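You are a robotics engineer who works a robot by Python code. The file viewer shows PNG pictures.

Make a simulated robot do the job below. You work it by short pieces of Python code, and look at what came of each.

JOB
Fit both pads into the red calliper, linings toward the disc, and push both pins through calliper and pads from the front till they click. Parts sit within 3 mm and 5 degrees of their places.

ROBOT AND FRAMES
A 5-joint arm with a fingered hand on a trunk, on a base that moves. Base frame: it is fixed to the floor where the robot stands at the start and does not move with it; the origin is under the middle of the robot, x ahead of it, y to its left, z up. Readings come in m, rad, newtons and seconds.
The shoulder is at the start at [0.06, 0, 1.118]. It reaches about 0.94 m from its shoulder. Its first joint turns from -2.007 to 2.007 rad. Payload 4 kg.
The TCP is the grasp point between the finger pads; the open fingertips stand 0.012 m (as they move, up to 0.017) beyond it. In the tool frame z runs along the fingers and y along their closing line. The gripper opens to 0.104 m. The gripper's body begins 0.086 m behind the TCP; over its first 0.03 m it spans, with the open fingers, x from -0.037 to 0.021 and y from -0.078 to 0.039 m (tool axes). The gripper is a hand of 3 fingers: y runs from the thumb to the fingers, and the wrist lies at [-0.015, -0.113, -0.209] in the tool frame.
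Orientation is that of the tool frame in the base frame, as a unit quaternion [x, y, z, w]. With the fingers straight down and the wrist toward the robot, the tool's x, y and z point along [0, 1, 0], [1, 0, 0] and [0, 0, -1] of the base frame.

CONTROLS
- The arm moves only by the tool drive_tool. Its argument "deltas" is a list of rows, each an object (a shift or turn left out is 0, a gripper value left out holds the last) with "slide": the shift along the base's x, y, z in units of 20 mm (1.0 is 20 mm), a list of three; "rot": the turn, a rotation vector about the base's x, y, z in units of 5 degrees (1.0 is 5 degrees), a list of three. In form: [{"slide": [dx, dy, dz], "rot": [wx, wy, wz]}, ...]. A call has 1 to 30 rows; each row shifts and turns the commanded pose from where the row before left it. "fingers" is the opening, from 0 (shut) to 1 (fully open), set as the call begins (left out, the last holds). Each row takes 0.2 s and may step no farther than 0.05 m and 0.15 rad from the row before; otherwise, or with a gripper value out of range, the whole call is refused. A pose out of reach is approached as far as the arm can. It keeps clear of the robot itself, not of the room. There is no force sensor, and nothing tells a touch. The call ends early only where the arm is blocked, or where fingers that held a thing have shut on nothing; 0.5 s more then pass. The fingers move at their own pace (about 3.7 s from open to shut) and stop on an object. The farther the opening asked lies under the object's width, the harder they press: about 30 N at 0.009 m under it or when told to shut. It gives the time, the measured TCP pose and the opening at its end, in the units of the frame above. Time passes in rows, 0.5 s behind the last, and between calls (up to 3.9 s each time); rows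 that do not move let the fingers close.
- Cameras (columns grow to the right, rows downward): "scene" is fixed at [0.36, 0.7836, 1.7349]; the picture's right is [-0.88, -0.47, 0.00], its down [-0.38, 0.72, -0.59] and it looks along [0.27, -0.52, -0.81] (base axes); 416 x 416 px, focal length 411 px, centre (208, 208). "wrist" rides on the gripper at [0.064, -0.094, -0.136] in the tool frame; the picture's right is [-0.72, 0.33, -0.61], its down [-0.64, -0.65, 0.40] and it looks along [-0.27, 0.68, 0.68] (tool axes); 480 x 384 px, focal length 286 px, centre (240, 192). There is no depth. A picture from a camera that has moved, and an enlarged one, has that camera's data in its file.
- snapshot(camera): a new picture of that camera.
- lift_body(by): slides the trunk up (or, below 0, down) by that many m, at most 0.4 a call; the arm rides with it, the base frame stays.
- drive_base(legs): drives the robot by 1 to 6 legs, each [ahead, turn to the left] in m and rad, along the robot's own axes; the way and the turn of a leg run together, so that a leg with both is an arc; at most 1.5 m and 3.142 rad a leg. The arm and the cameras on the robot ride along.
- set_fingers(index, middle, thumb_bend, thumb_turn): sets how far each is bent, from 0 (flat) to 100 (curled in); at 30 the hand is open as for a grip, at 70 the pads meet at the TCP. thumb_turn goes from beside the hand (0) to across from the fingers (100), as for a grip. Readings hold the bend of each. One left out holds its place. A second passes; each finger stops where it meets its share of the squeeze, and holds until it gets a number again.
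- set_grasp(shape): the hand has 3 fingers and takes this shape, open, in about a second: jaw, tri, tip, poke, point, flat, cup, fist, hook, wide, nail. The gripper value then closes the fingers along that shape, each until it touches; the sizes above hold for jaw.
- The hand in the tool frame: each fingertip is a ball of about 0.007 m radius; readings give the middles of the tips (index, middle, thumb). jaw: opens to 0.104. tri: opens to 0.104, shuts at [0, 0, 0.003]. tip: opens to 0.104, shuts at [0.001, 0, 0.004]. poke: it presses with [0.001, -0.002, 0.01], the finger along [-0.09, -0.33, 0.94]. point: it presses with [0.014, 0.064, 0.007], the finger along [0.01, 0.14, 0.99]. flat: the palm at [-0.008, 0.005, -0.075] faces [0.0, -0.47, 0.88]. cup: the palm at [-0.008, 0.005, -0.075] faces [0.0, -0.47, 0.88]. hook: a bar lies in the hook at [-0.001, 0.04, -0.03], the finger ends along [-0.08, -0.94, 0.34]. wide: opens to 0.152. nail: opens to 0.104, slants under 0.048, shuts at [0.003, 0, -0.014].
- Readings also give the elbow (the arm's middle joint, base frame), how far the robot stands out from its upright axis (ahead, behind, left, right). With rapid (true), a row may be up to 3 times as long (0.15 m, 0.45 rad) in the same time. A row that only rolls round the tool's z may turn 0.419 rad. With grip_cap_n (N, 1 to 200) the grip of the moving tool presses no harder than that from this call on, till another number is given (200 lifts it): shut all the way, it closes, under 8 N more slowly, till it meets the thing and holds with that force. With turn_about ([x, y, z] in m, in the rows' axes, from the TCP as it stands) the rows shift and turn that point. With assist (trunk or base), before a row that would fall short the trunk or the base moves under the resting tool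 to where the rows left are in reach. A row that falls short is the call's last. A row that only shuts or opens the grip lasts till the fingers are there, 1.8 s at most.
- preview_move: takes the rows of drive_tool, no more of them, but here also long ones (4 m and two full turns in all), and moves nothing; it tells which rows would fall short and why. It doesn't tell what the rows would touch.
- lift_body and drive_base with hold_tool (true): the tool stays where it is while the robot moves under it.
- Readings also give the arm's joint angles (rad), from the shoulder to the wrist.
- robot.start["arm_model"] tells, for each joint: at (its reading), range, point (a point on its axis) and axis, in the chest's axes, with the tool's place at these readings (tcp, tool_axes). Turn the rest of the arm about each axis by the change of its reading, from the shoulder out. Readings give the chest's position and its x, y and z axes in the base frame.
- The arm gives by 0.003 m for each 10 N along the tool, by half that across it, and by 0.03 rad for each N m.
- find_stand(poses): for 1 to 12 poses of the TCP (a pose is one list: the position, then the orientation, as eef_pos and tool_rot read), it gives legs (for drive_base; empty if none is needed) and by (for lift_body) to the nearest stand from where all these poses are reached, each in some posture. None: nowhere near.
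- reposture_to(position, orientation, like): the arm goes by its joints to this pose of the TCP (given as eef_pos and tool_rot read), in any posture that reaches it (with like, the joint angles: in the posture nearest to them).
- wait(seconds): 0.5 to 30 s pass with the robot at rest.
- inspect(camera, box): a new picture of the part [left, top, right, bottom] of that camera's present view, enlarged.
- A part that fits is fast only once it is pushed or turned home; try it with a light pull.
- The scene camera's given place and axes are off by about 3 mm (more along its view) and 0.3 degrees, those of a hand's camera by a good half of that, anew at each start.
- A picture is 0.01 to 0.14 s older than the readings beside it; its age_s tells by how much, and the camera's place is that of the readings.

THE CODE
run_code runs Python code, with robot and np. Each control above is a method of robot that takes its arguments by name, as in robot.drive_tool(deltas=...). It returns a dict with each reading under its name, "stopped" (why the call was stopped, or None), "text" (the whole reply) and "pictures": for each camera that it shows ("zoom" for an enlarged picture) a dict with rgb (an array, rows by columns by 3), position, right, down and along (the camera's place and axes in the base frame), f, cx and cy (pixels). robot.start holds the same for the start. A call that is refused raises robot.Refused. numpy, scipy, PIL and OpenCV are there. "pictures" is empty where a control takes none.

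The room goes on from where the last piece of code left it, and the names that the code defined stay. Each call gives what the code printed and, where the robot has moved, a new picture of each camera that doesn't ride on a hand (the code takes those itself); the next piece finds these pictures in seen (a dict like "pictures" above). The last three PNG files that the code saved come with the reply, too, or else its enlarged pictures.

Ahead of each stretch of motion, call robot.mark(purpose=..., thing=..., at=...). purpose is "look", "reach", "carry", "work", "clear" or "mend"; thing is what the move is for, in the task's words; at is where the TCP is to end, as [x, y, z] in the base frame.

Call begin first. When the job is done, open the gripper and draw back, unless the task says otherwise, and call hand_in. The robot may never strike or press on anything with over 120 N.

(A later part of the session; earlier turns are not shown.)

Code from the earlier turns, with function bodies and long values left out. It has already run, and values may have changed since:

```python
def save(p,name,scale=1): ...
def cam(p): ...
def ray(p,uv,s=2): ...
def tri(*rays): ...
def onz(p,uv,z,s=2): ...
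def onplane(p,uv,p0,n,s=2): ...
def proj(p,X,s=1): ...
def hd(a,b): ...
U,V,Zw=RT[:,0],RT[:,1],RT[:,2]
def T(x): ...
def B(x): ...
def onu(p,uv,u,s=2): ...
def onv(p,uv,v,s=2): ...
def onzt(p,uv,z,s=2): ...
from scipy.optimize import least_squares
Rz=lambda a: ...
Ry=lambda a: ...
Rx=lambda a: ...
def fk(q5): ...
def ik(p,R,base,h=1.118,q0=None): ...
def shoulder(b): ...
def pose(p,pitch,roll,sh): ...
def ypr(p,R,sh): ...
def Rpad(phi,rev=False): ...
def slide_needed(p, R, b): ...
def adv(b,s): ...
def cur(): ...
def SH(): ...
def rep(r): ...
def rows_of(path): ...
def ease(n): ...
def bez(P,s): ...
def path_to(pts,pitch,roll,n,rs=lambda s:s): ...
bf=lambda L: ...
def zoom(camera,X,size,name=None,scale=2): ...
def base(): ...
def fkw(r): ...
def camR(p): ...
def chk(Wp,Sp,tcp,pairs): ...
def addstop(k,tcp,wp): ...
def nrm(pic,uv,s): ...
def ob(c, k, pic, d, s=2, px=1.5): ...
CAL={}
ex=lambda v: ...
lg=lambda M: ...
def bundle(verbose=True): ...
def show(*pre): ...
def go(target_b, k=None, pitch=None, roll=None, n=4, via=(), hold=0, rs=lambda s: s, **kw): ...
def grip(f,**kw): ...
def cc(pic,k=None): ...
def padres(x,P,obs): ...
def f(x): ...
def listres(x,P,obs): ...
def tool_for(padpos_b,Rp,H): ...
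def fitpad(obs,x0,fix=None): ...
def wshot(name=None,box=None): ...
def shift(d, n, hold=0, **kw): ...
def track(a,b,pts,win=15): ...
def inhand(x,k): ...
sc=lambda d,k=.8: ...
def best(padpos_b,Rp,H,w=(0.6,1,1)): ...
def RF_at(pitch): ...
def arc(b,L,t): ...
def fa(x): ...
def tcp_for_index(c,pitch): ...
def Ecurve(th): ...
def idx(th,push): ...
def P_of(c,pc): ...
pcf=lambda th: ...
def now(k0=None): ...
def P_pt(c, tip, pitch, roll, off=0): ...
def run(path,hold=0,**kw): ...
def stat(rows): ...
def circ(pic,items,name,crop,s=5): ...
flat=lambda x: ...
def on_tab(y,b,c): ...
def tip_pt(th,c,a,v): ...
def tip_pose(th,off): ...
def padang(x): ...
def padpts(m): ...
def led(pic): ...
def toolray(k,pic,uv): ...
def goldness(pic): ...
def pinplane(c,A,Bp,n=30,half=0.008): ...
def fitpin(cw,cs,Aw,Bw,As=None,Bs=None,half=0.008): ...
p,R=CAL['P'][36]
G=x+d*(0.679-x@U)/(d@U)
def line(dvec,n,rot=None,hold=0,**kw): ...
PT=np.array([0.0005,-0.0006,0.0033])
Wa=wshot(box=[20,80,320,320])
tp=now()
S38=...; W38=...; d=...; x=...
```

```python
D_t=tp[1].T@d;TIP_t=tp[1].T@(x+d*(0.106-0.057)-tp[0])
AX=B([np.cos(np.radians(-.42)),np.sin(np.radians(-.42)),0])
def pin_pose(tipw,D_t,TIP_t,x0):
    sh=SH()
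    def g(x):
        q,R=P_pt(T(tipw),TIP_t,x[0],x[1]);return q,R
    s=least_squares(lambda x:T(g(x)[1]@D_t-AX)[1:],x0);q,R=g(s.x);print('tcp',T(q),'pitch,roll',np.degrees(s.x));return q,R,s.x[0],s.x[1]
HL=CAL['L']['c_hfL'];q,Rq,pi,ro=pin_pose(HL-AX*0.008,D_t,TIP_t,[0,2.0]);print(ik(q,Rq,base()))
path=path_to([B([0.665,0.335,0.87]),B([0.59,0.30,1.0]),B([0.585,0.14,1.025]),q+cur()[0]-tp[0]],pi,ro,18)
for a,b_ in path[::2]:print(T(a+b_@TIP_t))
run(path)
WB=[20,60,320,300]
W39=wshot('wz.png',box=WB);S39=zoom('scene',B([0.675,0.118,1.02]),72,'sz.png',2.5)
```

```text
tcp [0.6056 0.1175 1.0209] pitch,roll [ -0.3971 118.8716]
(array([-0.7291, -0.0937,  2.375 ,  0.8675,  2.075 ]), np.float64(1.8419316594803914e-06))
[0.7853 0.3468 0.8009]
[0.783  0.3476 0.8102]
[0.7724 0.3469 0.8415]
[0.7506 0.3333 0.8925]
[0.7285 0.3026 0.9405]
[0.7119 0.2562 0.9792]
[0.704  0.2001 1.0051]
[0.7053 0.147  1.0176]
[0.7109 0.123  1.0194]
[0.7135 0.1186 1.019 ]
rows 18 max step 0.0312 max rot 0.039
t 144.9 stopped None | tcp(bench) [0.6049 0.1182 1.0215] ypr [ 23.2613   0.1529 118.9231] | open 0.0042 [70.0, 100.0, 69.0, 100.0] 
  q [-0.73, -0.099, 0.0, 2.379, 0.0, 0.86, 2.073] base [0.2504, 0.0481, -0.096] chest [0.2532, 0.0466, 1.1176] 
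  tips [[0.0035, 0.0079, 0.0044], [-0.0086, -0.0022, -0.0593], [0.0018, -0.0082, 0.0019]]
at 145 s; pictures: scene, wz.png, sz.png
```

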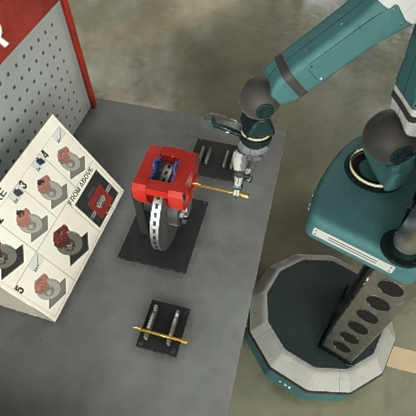

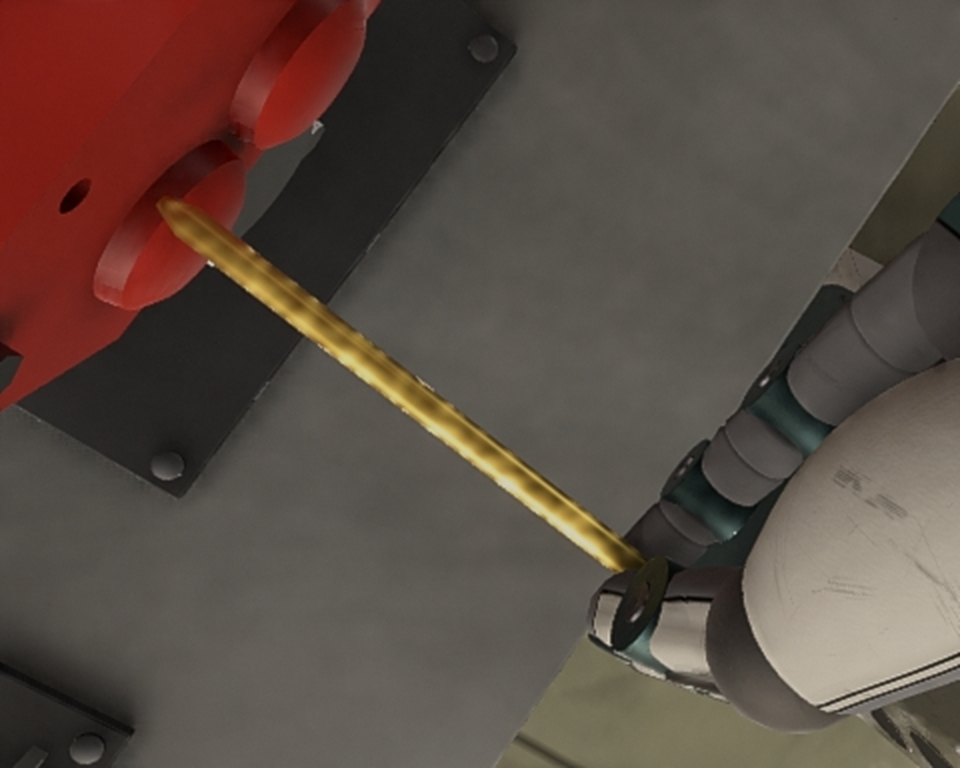

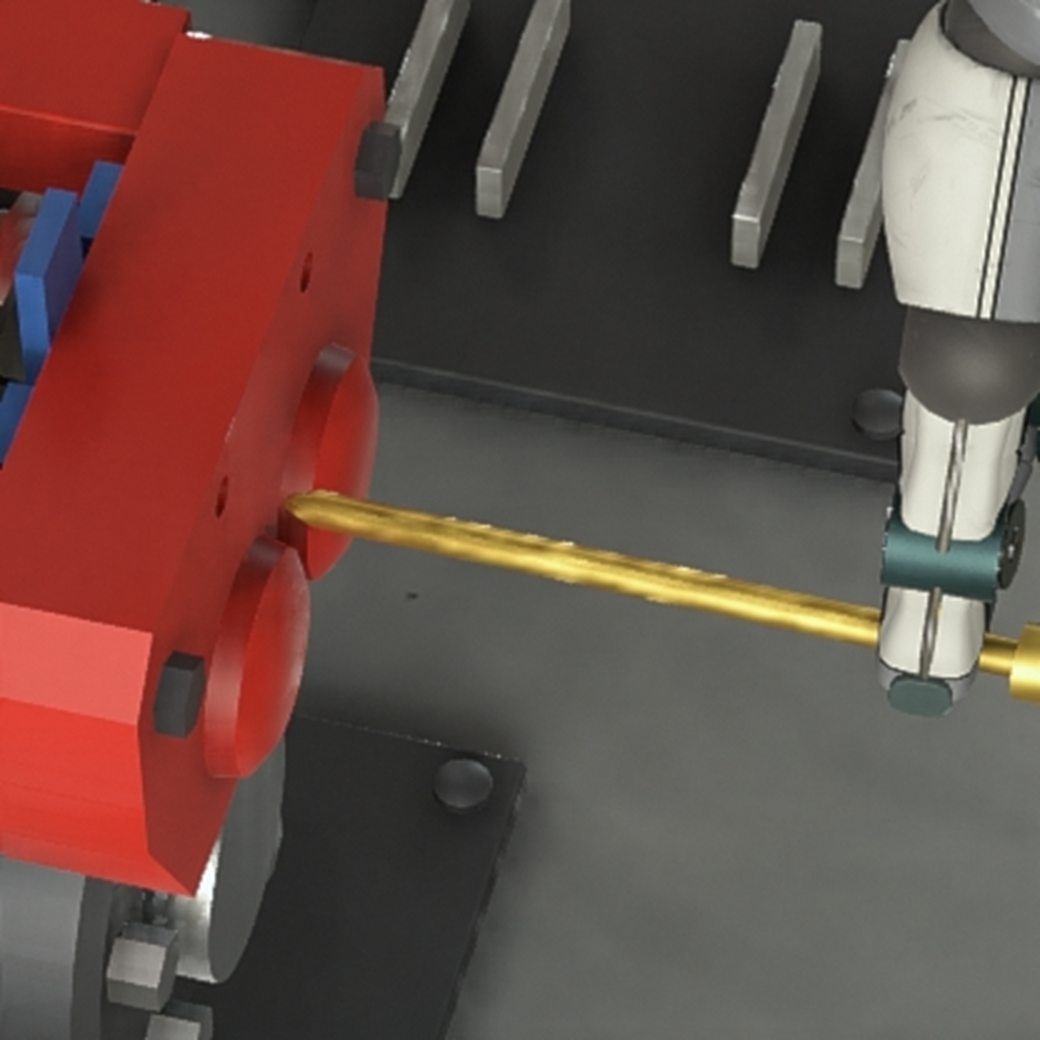

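```python
addstop(39,W39['tcp'],W39);ob('w',39,W39,{'c_hfL':(75.5,196),'c_plbR':(483,48)},px=1.5);ob('s',0,S39,{'c_plbR':(463,783)},s=2.5,px=2.5)
W39f=wshot('wf.png',box=[0,0,200,160]);bundle()
Ht,e=tri(ray(cc(W39,39),(75.5,196)),ray(cc(S39),(222,497),2.5));print('hole',T(Ht),e,T(CAL['L']['c_hfL']))
tip,e=tri(ray(cc(W39,39),(159,201)),ray(cc(S39),(285,503),2.5));print('tip',T(tip),e)
x,d=fitpin(cc(W39,39),cc(S39),[.622,.1178,1.018],T(tip)-[.014,0,0],half=0.009)
p,R=CAL['P'][39];print(R.T@d,D_t,R.T@(tip-p),TIP_t)
```

```text
cost 112.34241906358749 scene [ 0.0004 -0.0042 -0.0021] [ 0.0103 -0.0783 -0.2066] mount [-0.0038 -0.0011  0.0019] [ 0.1418  0.0338 -0.0318]
hole [0.721  0.1183 1.0184] [0. 0.] [0.7209 0.1183 1.0187]
tip [0.7131 0.112  1.0119] [0.0002 0.0002]
  pts 25 width 0.0059 rms px 0.30
  pts 30 width 0.0057 rms px 0.12
pin at [0.6605 0.1159 1.0157] yaw -4.27 pitch up -3.93
[0.9972 0.0219 0.0709] [ 0.9956 -0.0789  0.0515] [0.1078 0.0029 0.0098] [ 0.1068 -0.0084  0.0083]
at 145 s; pictures: wf.png
```

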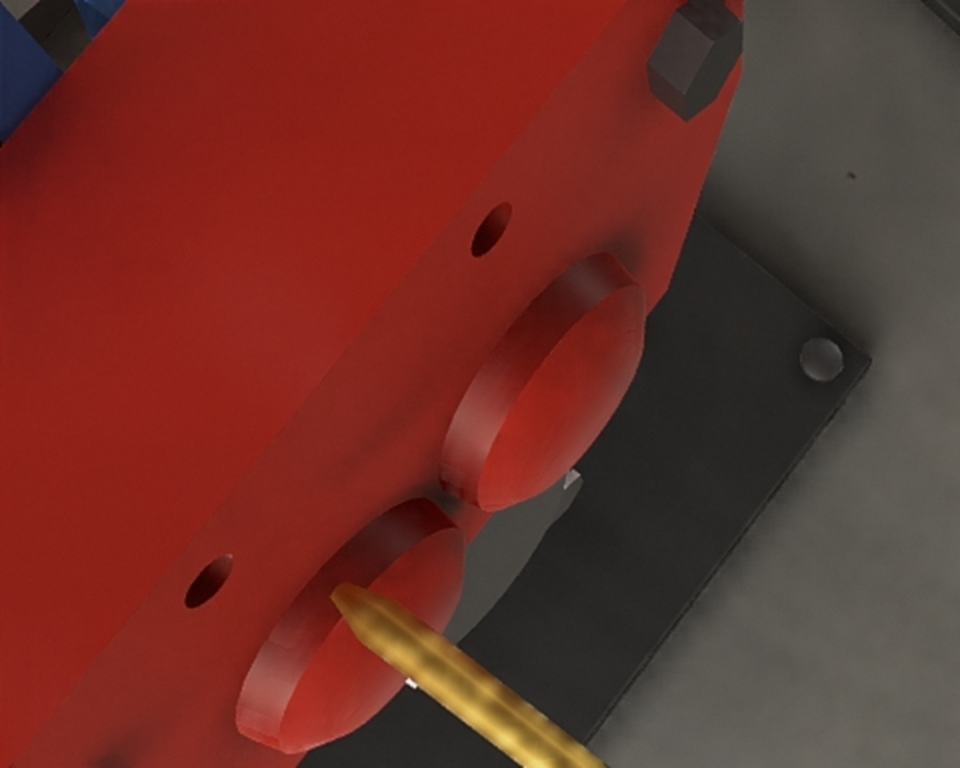

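```python
def aim(k,x,d,tip,Hw,gap,n=4,wang=1.0):
    p,R=CAL['P'][k] if not isinstance(k,tuple) else k
    tip=x+d*((tip-x)@d);D=R.T@d;TP=R.T@(tip-p);sh=SH();_,pi0,ro0=ypr(p,R,sh)
    # work with changes only: the nominal pose at the present pitch and roll stands for the true one
    Rn=pose(p,pi0,ro0,sh);Dn=Rn.T@d;TPn=Rn.T@(tip-p)
    q,Rq,pi,ro=pin_pose(Hw-AX*gap,Dn,TPn,[pi0,ro0]);pi=pi0+(pi-pi0)*wang;ro=ro0+(ro-ro0)*wang
    path=[P_pt(T(tip+(Hw-AX*gap-tip)*s),TPn,pi0+(pi-pi0)*s,ro0+(ro-ro0)*s) for s in (ease(n) if n>3 else np.linspace(0,1,n+1))]
    return run(path)
aim(39,x,d,tip,Ht,0.003)
W40=wshot('wz.png',box=WB);S40=zoom('scene',B([0.675,0.118,1.02]),72,'sz.png',2.5)
W40t=zoom('wrist',Ht,64,'wt.png')
```

```text
tcp [0.6097 0.1182 1.0202] pitch,roll [  4.3251 114.454 ]
rows 4 max step 0.0016 max rot 0.033
t 146.1 stopped None | tcp(bench) [0.6098 0.1165 1.0207] ypr [ 22.1825   4.3533 114.3166] | open 0.0042 [70.0, 100.0, 69.0, 100.0] 
  q [-0.714, -0.127, 0.0, 2.419, 0.0, 0.773, 1.997] base [0.2504, 0.0481, -0.096] chest [0.2529, 0.0463, 1.1176] 
  tips [[0.0035, 0.0079, 0.0044], [-0.0086, -0.0022, -0.0593], [0.0018, -0.0082, 0.0019]]
at 146 s; pictures: scene, wz.png, sz.png, wt.png
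```

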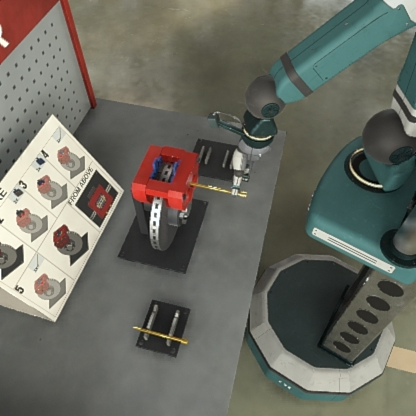

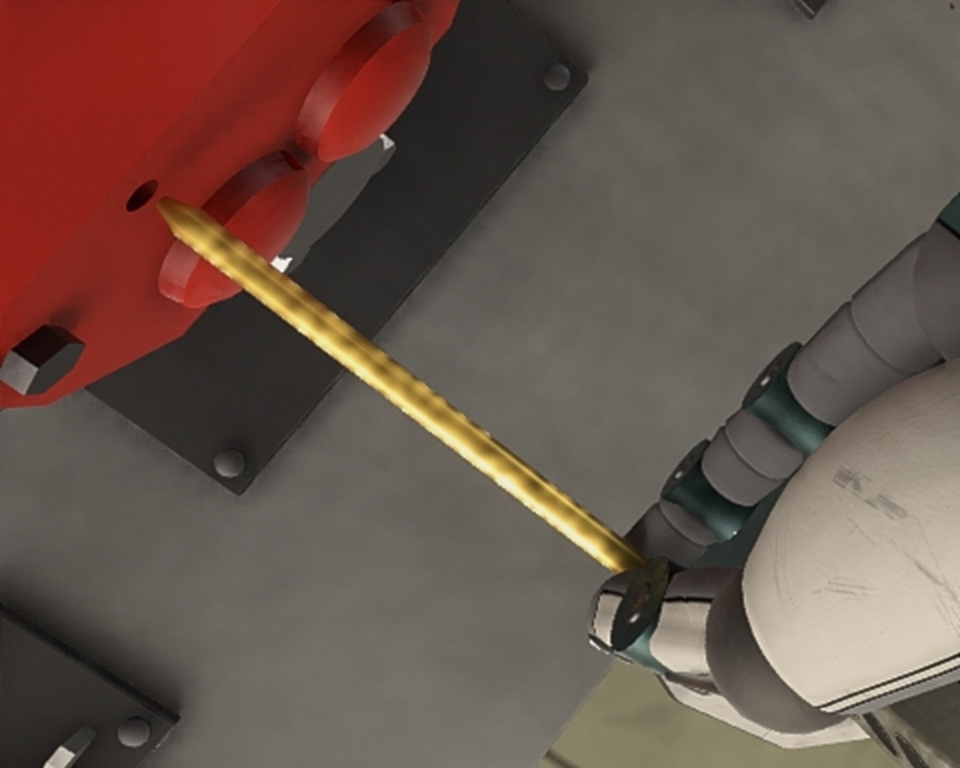

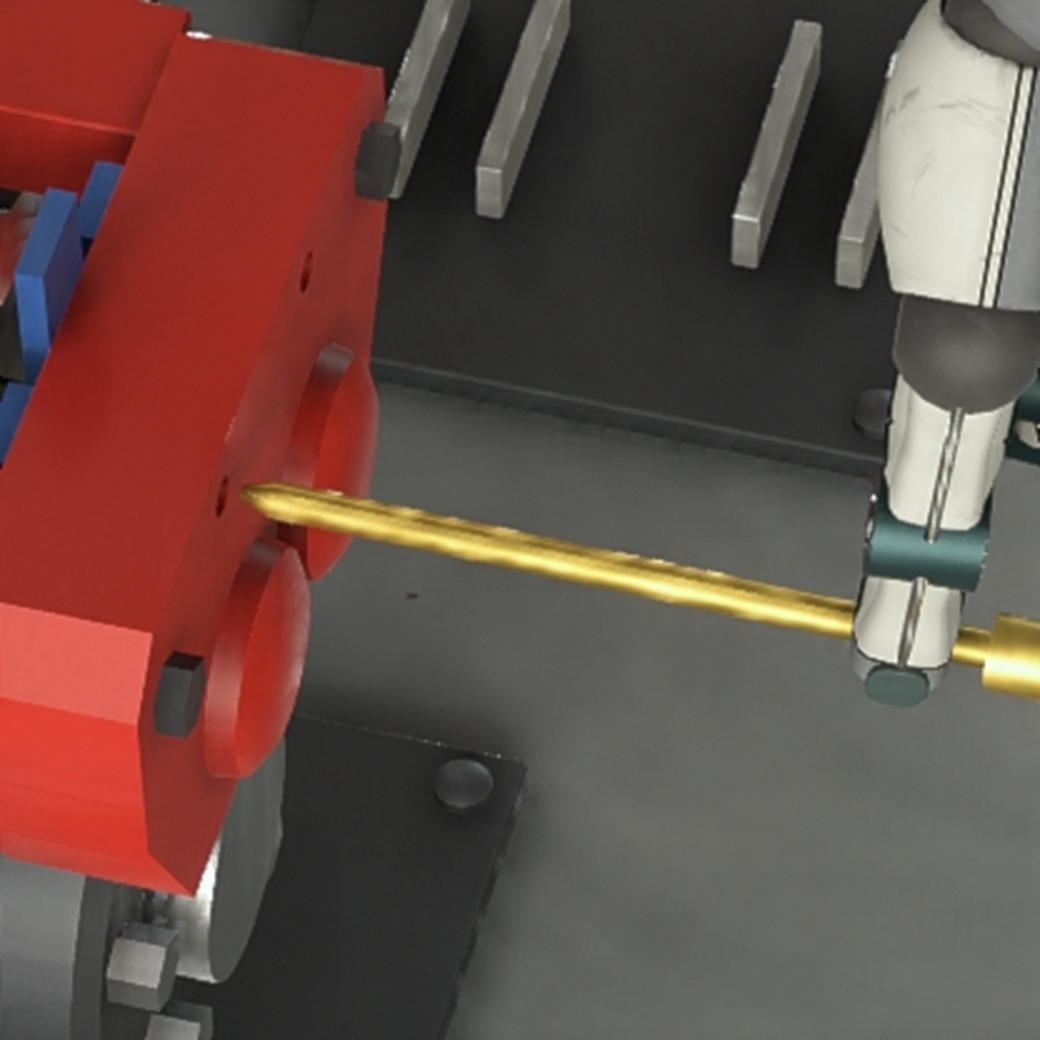

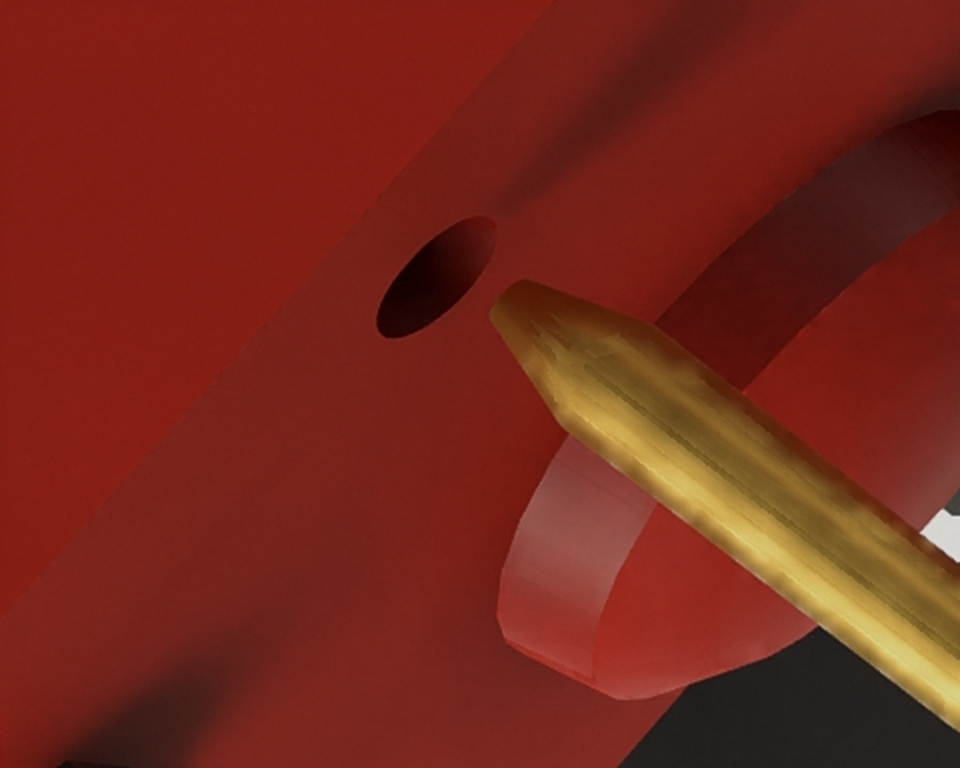

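```python
addstop(40,W40['tcp'],W40);ob('w',40,W40t,{'c_hfL':(436,277)},px=2);ob('w',40,W40,{'c_plbR':(556,76.5)},px=1.5);bundle()
Ht,e=tri(ray(cc(W40t,40),(436,277)),ray(cc(S40),(222,497),2.5));print('hole',T(Ht),e)
tip,e=tri(ray(cc(W40t,40),(510,297)),ray(cc(S40),(243,493),2.5));print('tip',T(tip),e)
x,d=fitpin(cc(W40,40),cc(S40),[.627,.1175,1.018],T(tip)-[.02,0,0],half=0.009)
print('axis at the face, from the hole',T(x+d*((Ht-x)@U)/(d@U)-Ht))
```

```text
cost 114.03705891700474 scene [ 0.0004 -0.0042 -0.0021] [ 0.0091 -0.0767 -0.2055] mount [-0.0039 -0.0011  0.002 ] [ 0.1417  0.0288 -0.0362]
hole [0.721  0.1182 1.0183] [0. 0.]
tip [0.718  0.1169 1.0187] [0.0001 0.0001]
  pts 15 width 0.0052 rms px 0.63
  pts 30 width 0.0058 rms px 0.13
pin at [0.6625 0.1174 1.0181] yaw -0.24 pitch up 0.93
axis at the face, from the hole [-0.     -0.0011  0.0007]
at 146 s; pictures: none, as the robot has not moved
```

```python
robot.mark(purpose='work',thing='first pin',at=B([0.707,0.118,1.02]).tolist())
def steps(ds,hold=0,**kw):
    # shifts in bench axes; the wrist roll is made to keep the tool's heading
    p,R=cur();sh=SH();y0,pi,ro=ypr(p,R,sh);R=pose(p,pi,ro,sh);Dn=R.T@AX;path=[(p,R)];x0=[pi,ro]
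    for d_ in ds:
        p=p+B(d_);x0=least_squares(lambda x:T(pose(p,x[0],x[1],sh)@Dn-AX)[1:],x0).x;path.append((p,pose(p,*x0,sh)))
    return run(path,hold=hold,**kw)
ax=T(AX)
steps([[0.0005,0.0013,-0.0003],ax*.002,ax*.003,ax*.004,ax*.005,ax*.0035])
W41=wshot('wz.png',box=WB);S41=zoom('scene',B([0.69,0.118,1.02]),72,'sz.png',2.5)
```

```text
rows 6 max step 0.0050 max rot 0.000
t 147.7 stopped None | tcp(bench) [0.6279 0.1185 1.0206] ypr [ 21.352    4.3642 113.6243] | open 0.0036 [70.0, 100.0, 69.0, 100.0] 
  q [-0.696, -0.077, 0.0, 2.368, 0.0, 0.775, 1.979] base [0.2504, 0.0481, -0.096] chest [0.2531, 0.0465, 1.1176] 
  tips [[0.0006, 0.0072, 0.0039], [-0.0086, -0.0022, -0.0593], [0.0014, -0.0071, 0.0022]]
at 148 s; pictures: scene, wz.png, sz.png
```

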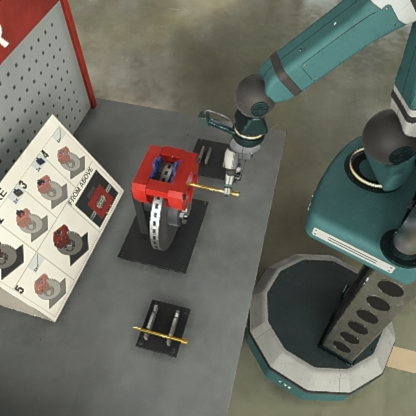

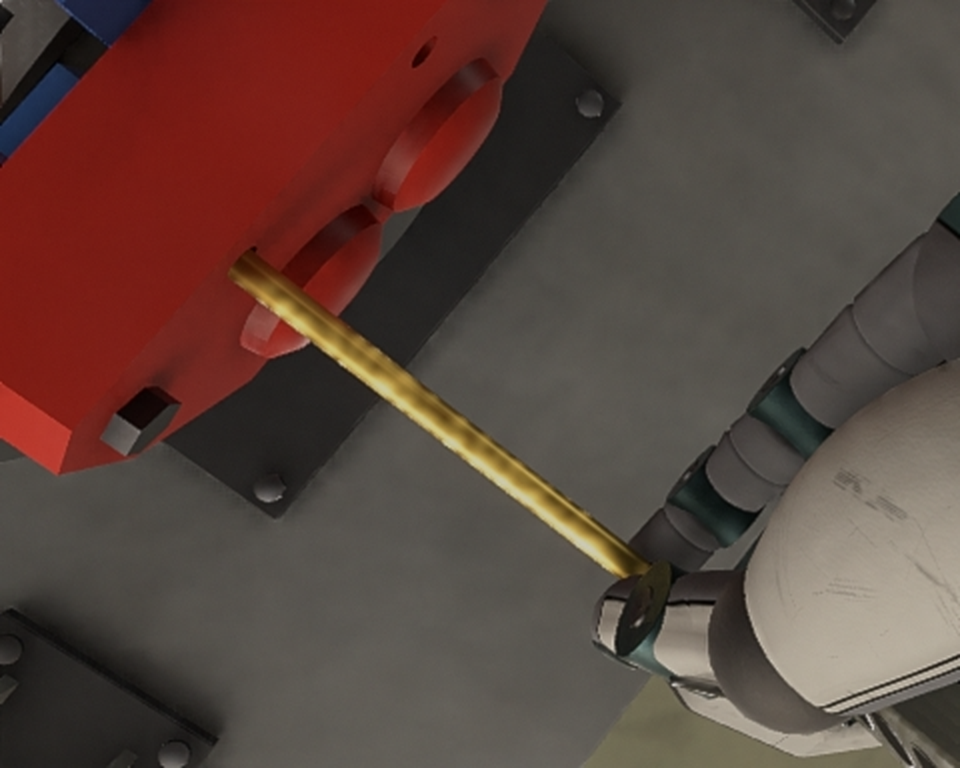

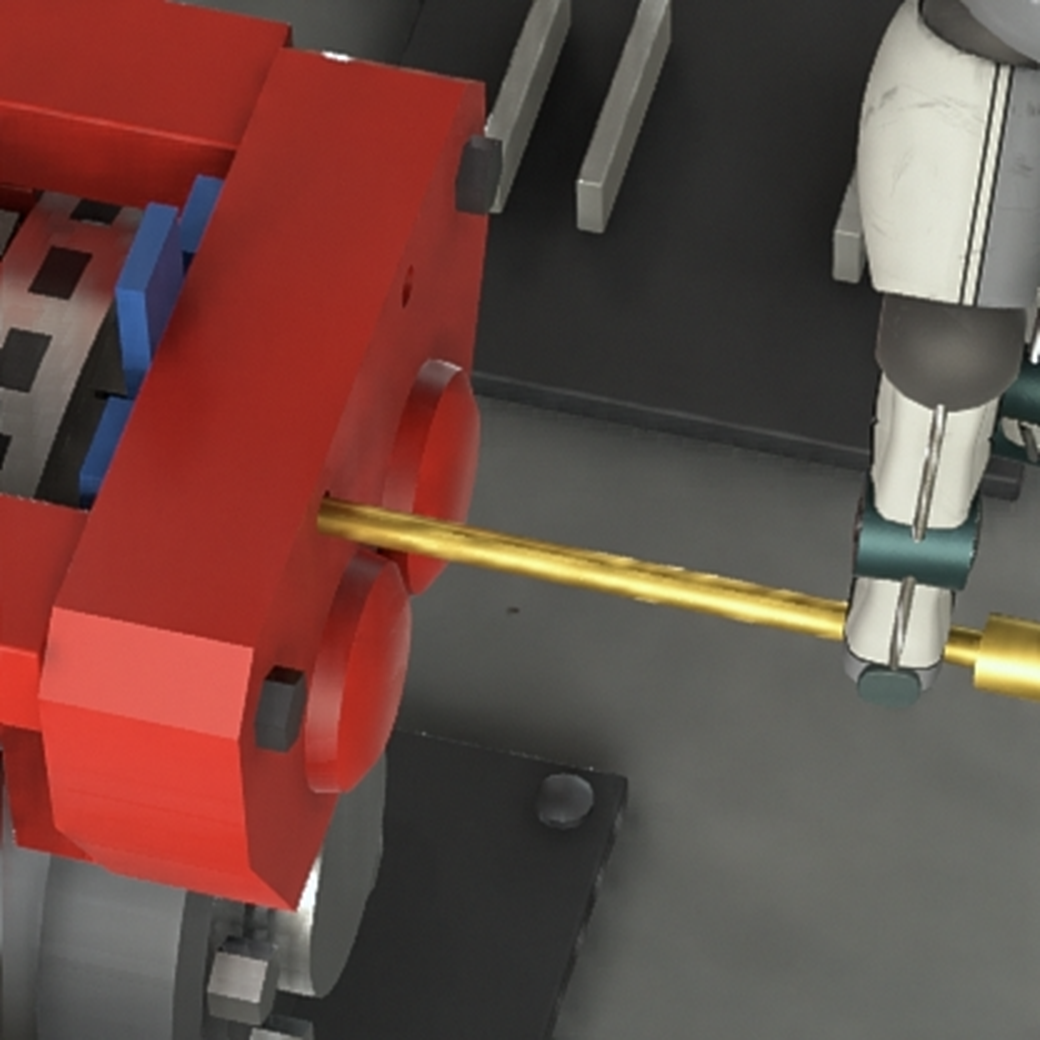

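```python
addstop(41,W41['tcp'],W41);ob('w',41,W41,{'c_plbR':(589,103),'c_hfR':(424.5,52)},px=1.5);bundle()
x,d=fitpin(cc(W41,41),cc(S41),[.643,.1187,1.0183],[.712,.1183,1.0183],half=0.008)
Hl=CAL['L']['c_hfL'];dev=lambda u:T(x+d*(u-x@U)/(d@U)-(Hl+AX*(u-Hl@U)));print(dev(.72),dev(.63))
c_=-np.clip(dev(.63)-dev(.72),-.001,.001)*0.7
steps([ax*.003+c_,ax*.005,ax*.005,ax*.005,ax*.005,ax*.005,ax*.003])
W42=wshot('wz.png',box=WB);S42=zoom('scene',B([0.725,0.112,1.02]),80,'sz.png',2.5)
```

```text
cost 115.35866065573379 scene [ 0.0004 -0.0042 -0.0021] [ 0.0094 -0.0768 -0.2049] mount [-0.004  -0.0011  0.002 ] [ 0.1426  0.024  -0.038 ]
  pts 14 width 0.0057 rms px 0.47
  pts 29 width 0.0059 rms px 0.18
pin at [0.6775 0.1195 1.0185] yaw -1.16 pitch up -0.88
[-0.      0.0005 -0.0007] [-0.      0.0017  0.0007]
rows 7 max step 0.0050 max rot 0.000
t 149.6 stopped None | tcp(bench) [0.6596 0.1184 1.0209] ypr [ 19.3816   4.1965 111.6273] | open 0.0036 [70.0, 100.0, 69.0, 100.0] 
  q [-0.661, 0.005, 0.0, 2.281, 0.0, 0.78, 1.944] base [0.2504, 0.0481, -0.096] chest [0.2531, 0.0466, 1.1176] 
  tips [[0.0006, 0.0072, 0.0039], [-0.0086, -0.0022, -0.0593], [0.0014, -0.0071, 0.0022]]
at 150 s; pictures: scene, wz.png, sz.png
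```

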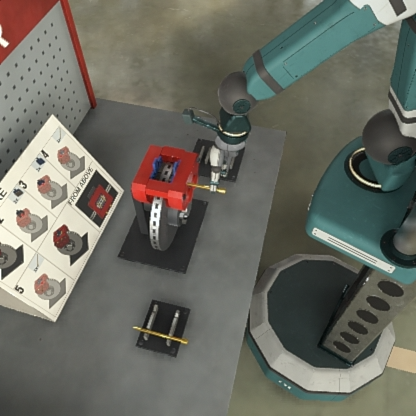

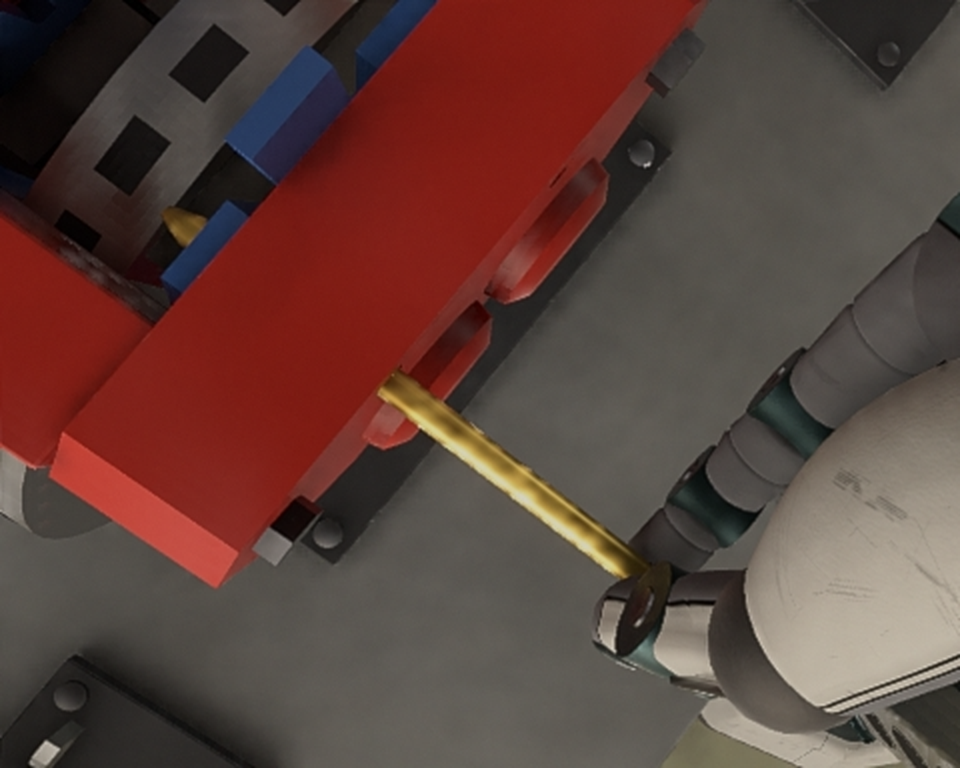

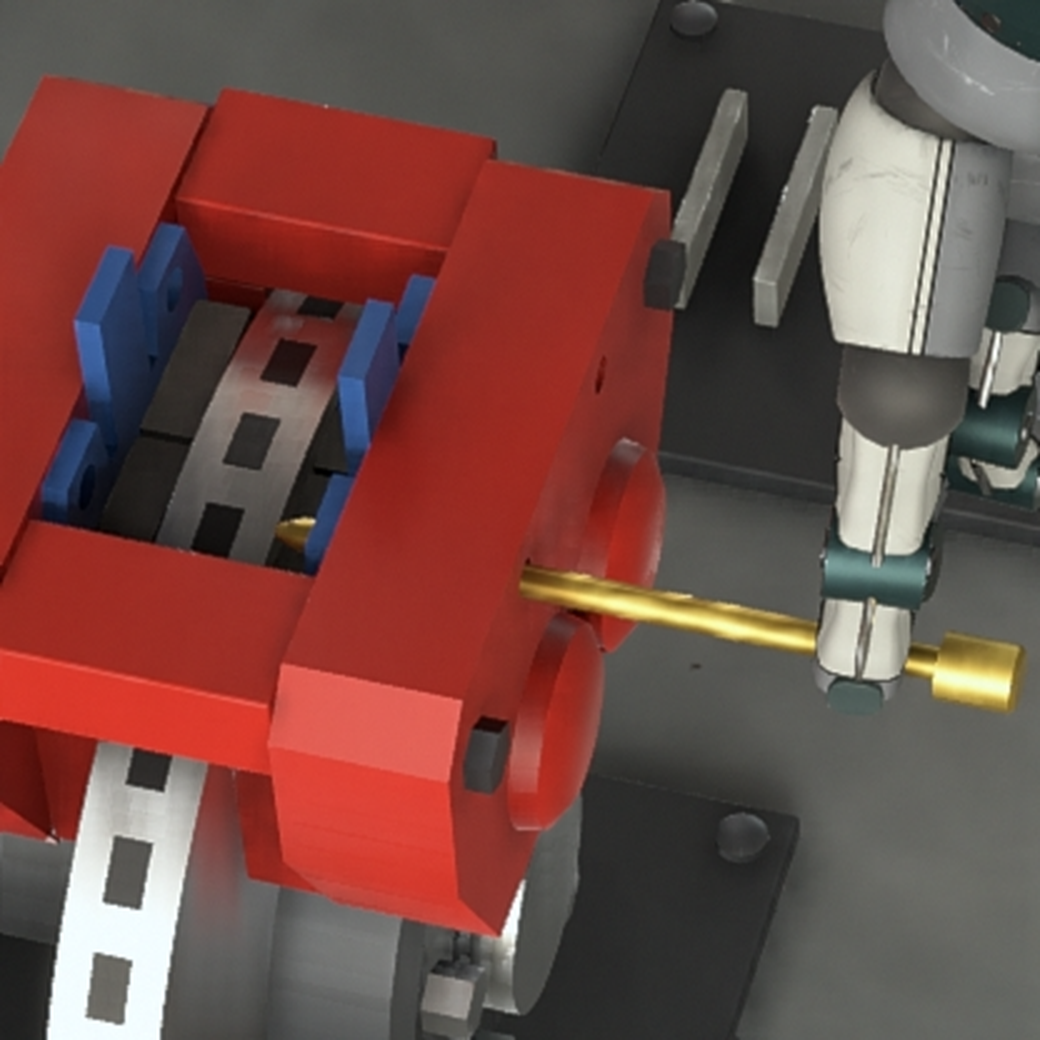

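```python
addstop(42,W42['tcp'],W42);ob('w',42,W42,{'c_plbR':(641,153),'c_ffL':(236,548),'c_fbL':(63,432),'c_vent0':(208.5,62.5),'c_ventL':(132,155)},px=2);bundle()
x,d=fitpin(cc(W42,42),cc(S42),[.674,.1187,1.0183],[.716,.1183,1.0183],half=0.008)
tip,e=tri(ray(cc(W42,42),(164,212)),ray(cc(S42),(275,529),2.5));print('tip',T(tip),e)
Hl=CAL['L']['c_hfL'];print(dev(.72),dev(.66),T(tip-Hl))
steps([ax*k*0.046 for k in np.diff(ease(10))])
W43=wshot('wz.png',box=WB);S43=zoom('scene',B([0.745,0.108,1.02]),80,'sz.png',2.5)
```

```text
cost 119.29185983761323 scene [ 0.0005 -0.0041 -0.0021] [ 0.0044 -0.0739 -0.2058] mount [-0.004  -0.0011  0.0019] [ 0.1491  0.039  -0.0423]
  pts 21 width 0.0044 rms px 0.20
  pts 24 width 0.0061 rms px 0.21
pin at [0.695  0.1184 1.0173] yaw -0.45 pitch up -0.40
tip [0.7659 0.1186 1.0184] [0.0001 0.0001]
[-0.      0.     -0.0013] [-0.      0.0001 -0.0009] [ 0.0449  0.0004 -0.0001]
rows 10 max step 0.0061 max rot 0.000
t 151.9 stopped None | tcp(bench) [0.7005 0.1172 1.0198] ypr [ 17.1178   3.9399 109.3231] | open 0.0031 [69.0, 100.0, 69.0, 100.0] 
  q [-0.621, 0.117, 0.0, 2.149, 0.0, 0.808, 1.904] base [0.2504, 0.0481, -0.096] chest [0.251, 0.0466, 1.1189] 
  tips [[0.0008, 0.0077, 0.004], [-0.0086, -0.0022, -0.0593], [-0.001, -0.008, 0.0021]]
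at 152 s; pictures: scene, wz.png, sz.png
```

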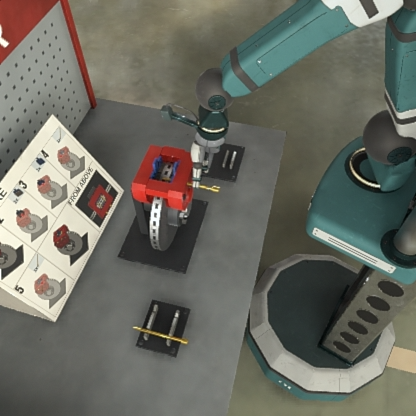

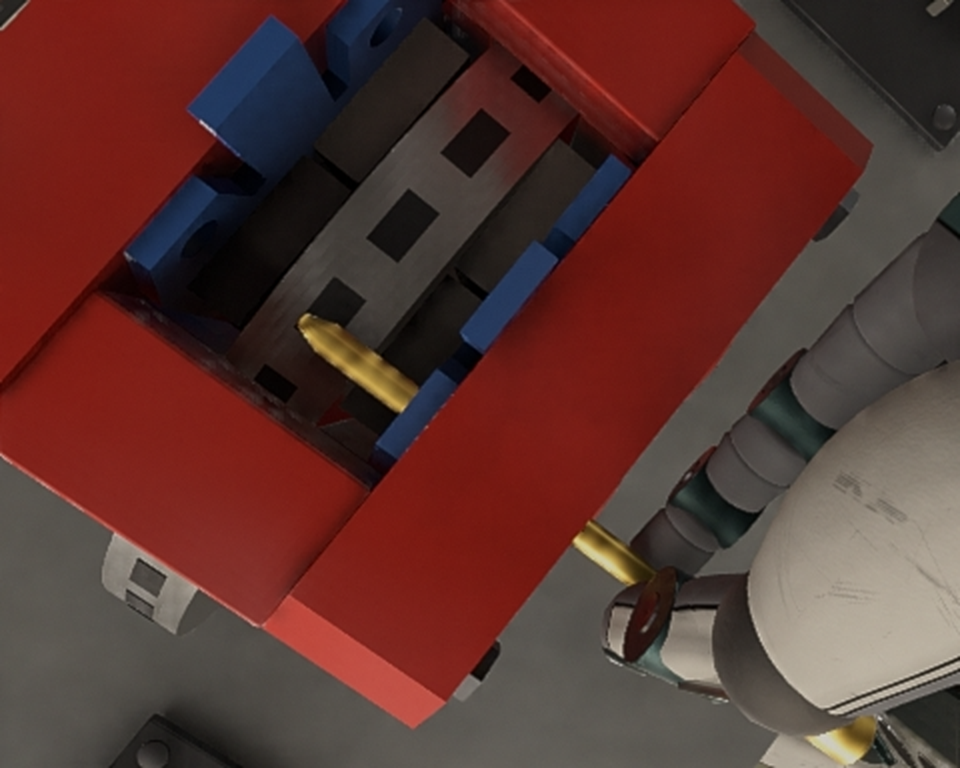

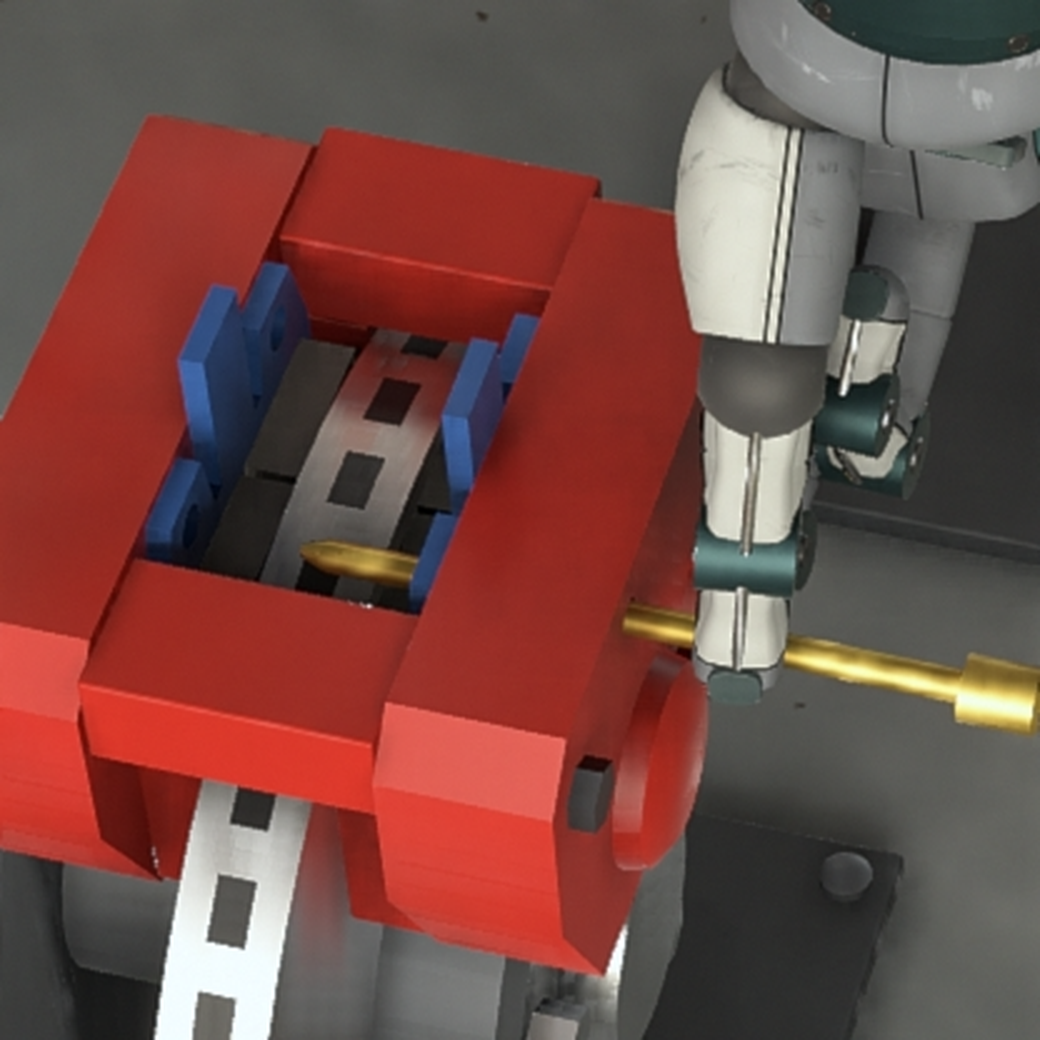

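```python
addstop(43,W43['tcp'],W43);ob('w',43,W43,{'c_ffL':(446,700),'c_fbL':(290,594),'c_vent0':(403.5,226.5),'c_ventR':(476.5,142.5)},px=2);bundle()
print(T(CAL['P'][42][0]),T(CAL['P'][43][0]))
tip,e=tri(ray(cc(W43,43),(301,319)),ray(cc(S43),(300,551),2.5));Hl=CAL['L']['c_hfL'];print('tip',T(tip-Hl),e)
n2,d2=pinplane(cc(S43),B([.668,.1185,1.018]),B([.692,.1185,1.018]));print('scene plane offset at shaft',[(n2@(Hl+AX*s)-d2) for s in (-.05,-.03)],T(n2))
print('head underside',onzt(cc(S43),(962,688),1.018,2.5))
Sx=zoom('scene',Hl,70);circ(cc(Sx),[(Hl,.0035,(0,255,255))],'sz.png',400,10)
Wx=zoom('wrist',Hl-AX*0.015,64,'wz.png')
```

```text
cost 121.8461823285651 scene [ 0.0005 -0.0041 -0.0022] [ 0.0053 -0.0747 -0.2056] mount [-0.0039 -0.0011  0.0019] [ 0.1508  0.0362 -0.0399]
[0.6588 0.1182 1.0208] [0.7009 0.117  1.0207]
tip [ 0.0596 -0.0001 -0.0003] [0. 0.]
  pts 30 width 0.0059 rms px 0.08
scene plane offset at shaft [np.float64(0.0006752012892974335), np.float64(0.000578177737985297)] [-0.0106 -0.7902  0.6128]
head underside [0.6616 0.1193 1.018 ]
at 152 s; pictures: sz.png, wz.png
```

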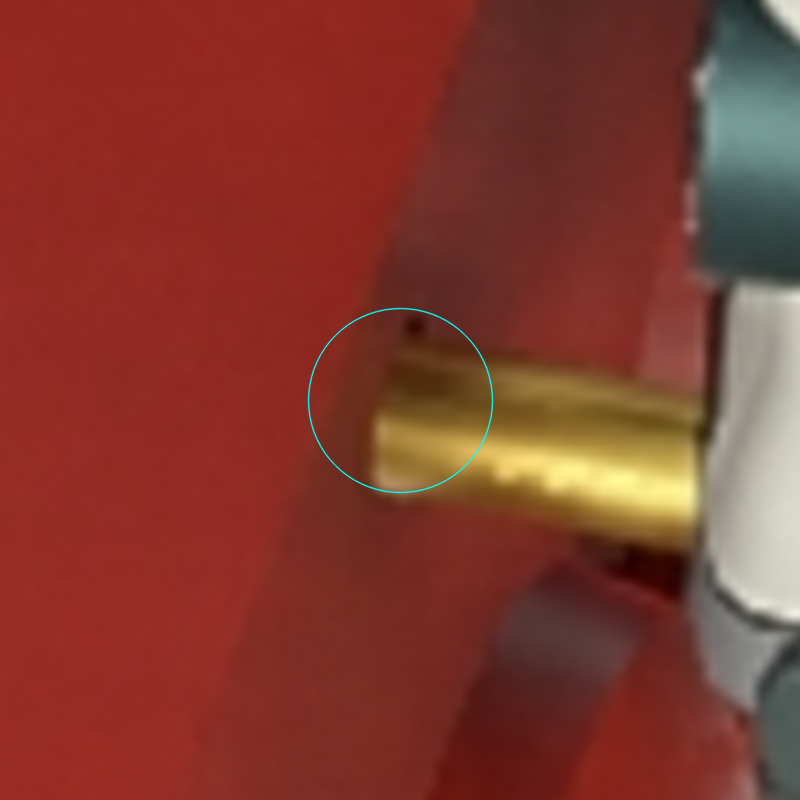

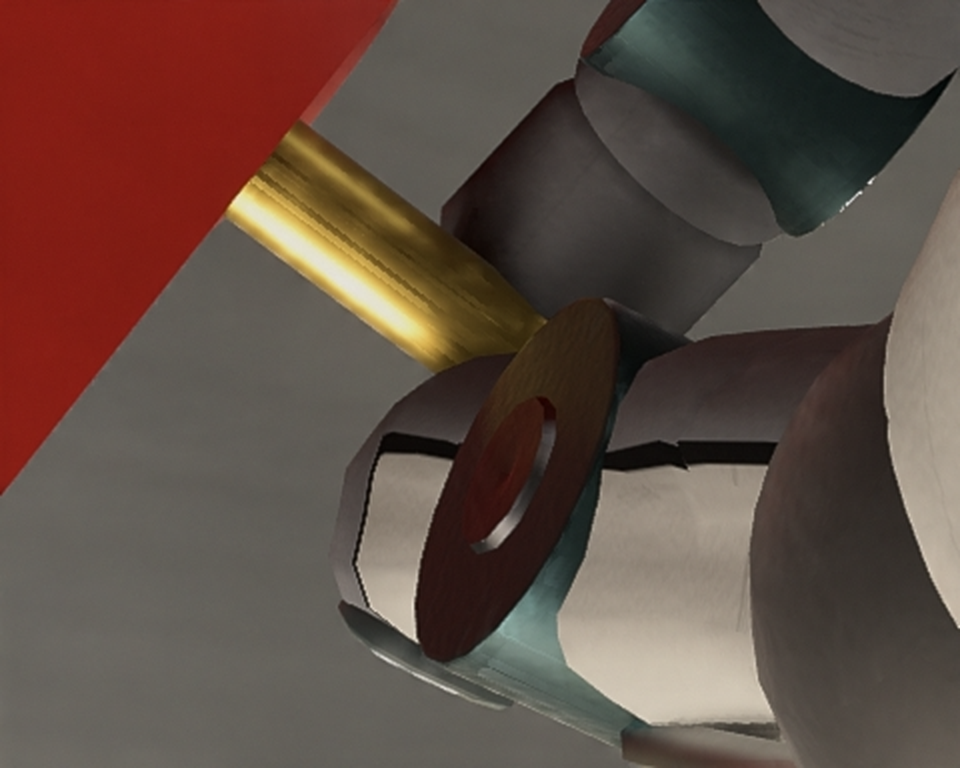

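```python
robot.mark(purpose='mend',thing='first pin',at=B([0.706,0.118,1.022]).tolist())
steps([ax*-.003,ax*-.002,[0,0.0002,.0008],[0,0,.0008],ax*.002,ax*.002,ax*.002])
W44=wshot('wz.png',box=WB);S44=zoom('scene',B([0.745,0.108,1.02]),80,'sz.png',2.5)
Sx=zoom('scene',Hl,70);circ(cc(Sx),[(Hl,.0035,(0,255,255))],'sx.png',400,10)
n2,d2=pinplane(cc(S44),B([.672,.1185,1.018]),B([.692,.1185,1.018]));print('scene plane offset at shaft',[(n2@(Hl+AX*s)-d2) for s in (-.05,-.03)])
```

```text
rows 7 max step 0.0030 max rot 0.000
t 153.6 stopped None | tcp(bench) [0.7016 0.1178 1.0214] ypr [ 17.1526   3.9399 109.3578] | open 0.0031 [69.0, 100.0, 69.0, 100.0] 
  q [-0.623, 0.119, 0.0, 2.143, 0.0, 0.81, 1.906] base [0.2503, 0.0482, -0.094] chest [0.251, 0.0466, 1.1189] 
  tips [[0.0008, 0.0077, 0.004], [-0.0086, -0.0022, -0.0593], [-0.001, -0.008, 0.0021]]
  pts 30 width 0.0059 rms px 0.09
scene plane offset at shaft [np.float64(0.0009871191512482724), np.float64(0.0008880397249602101)]
at 154 s; pictures: scene, wz.png, sz.png, sx.png
```

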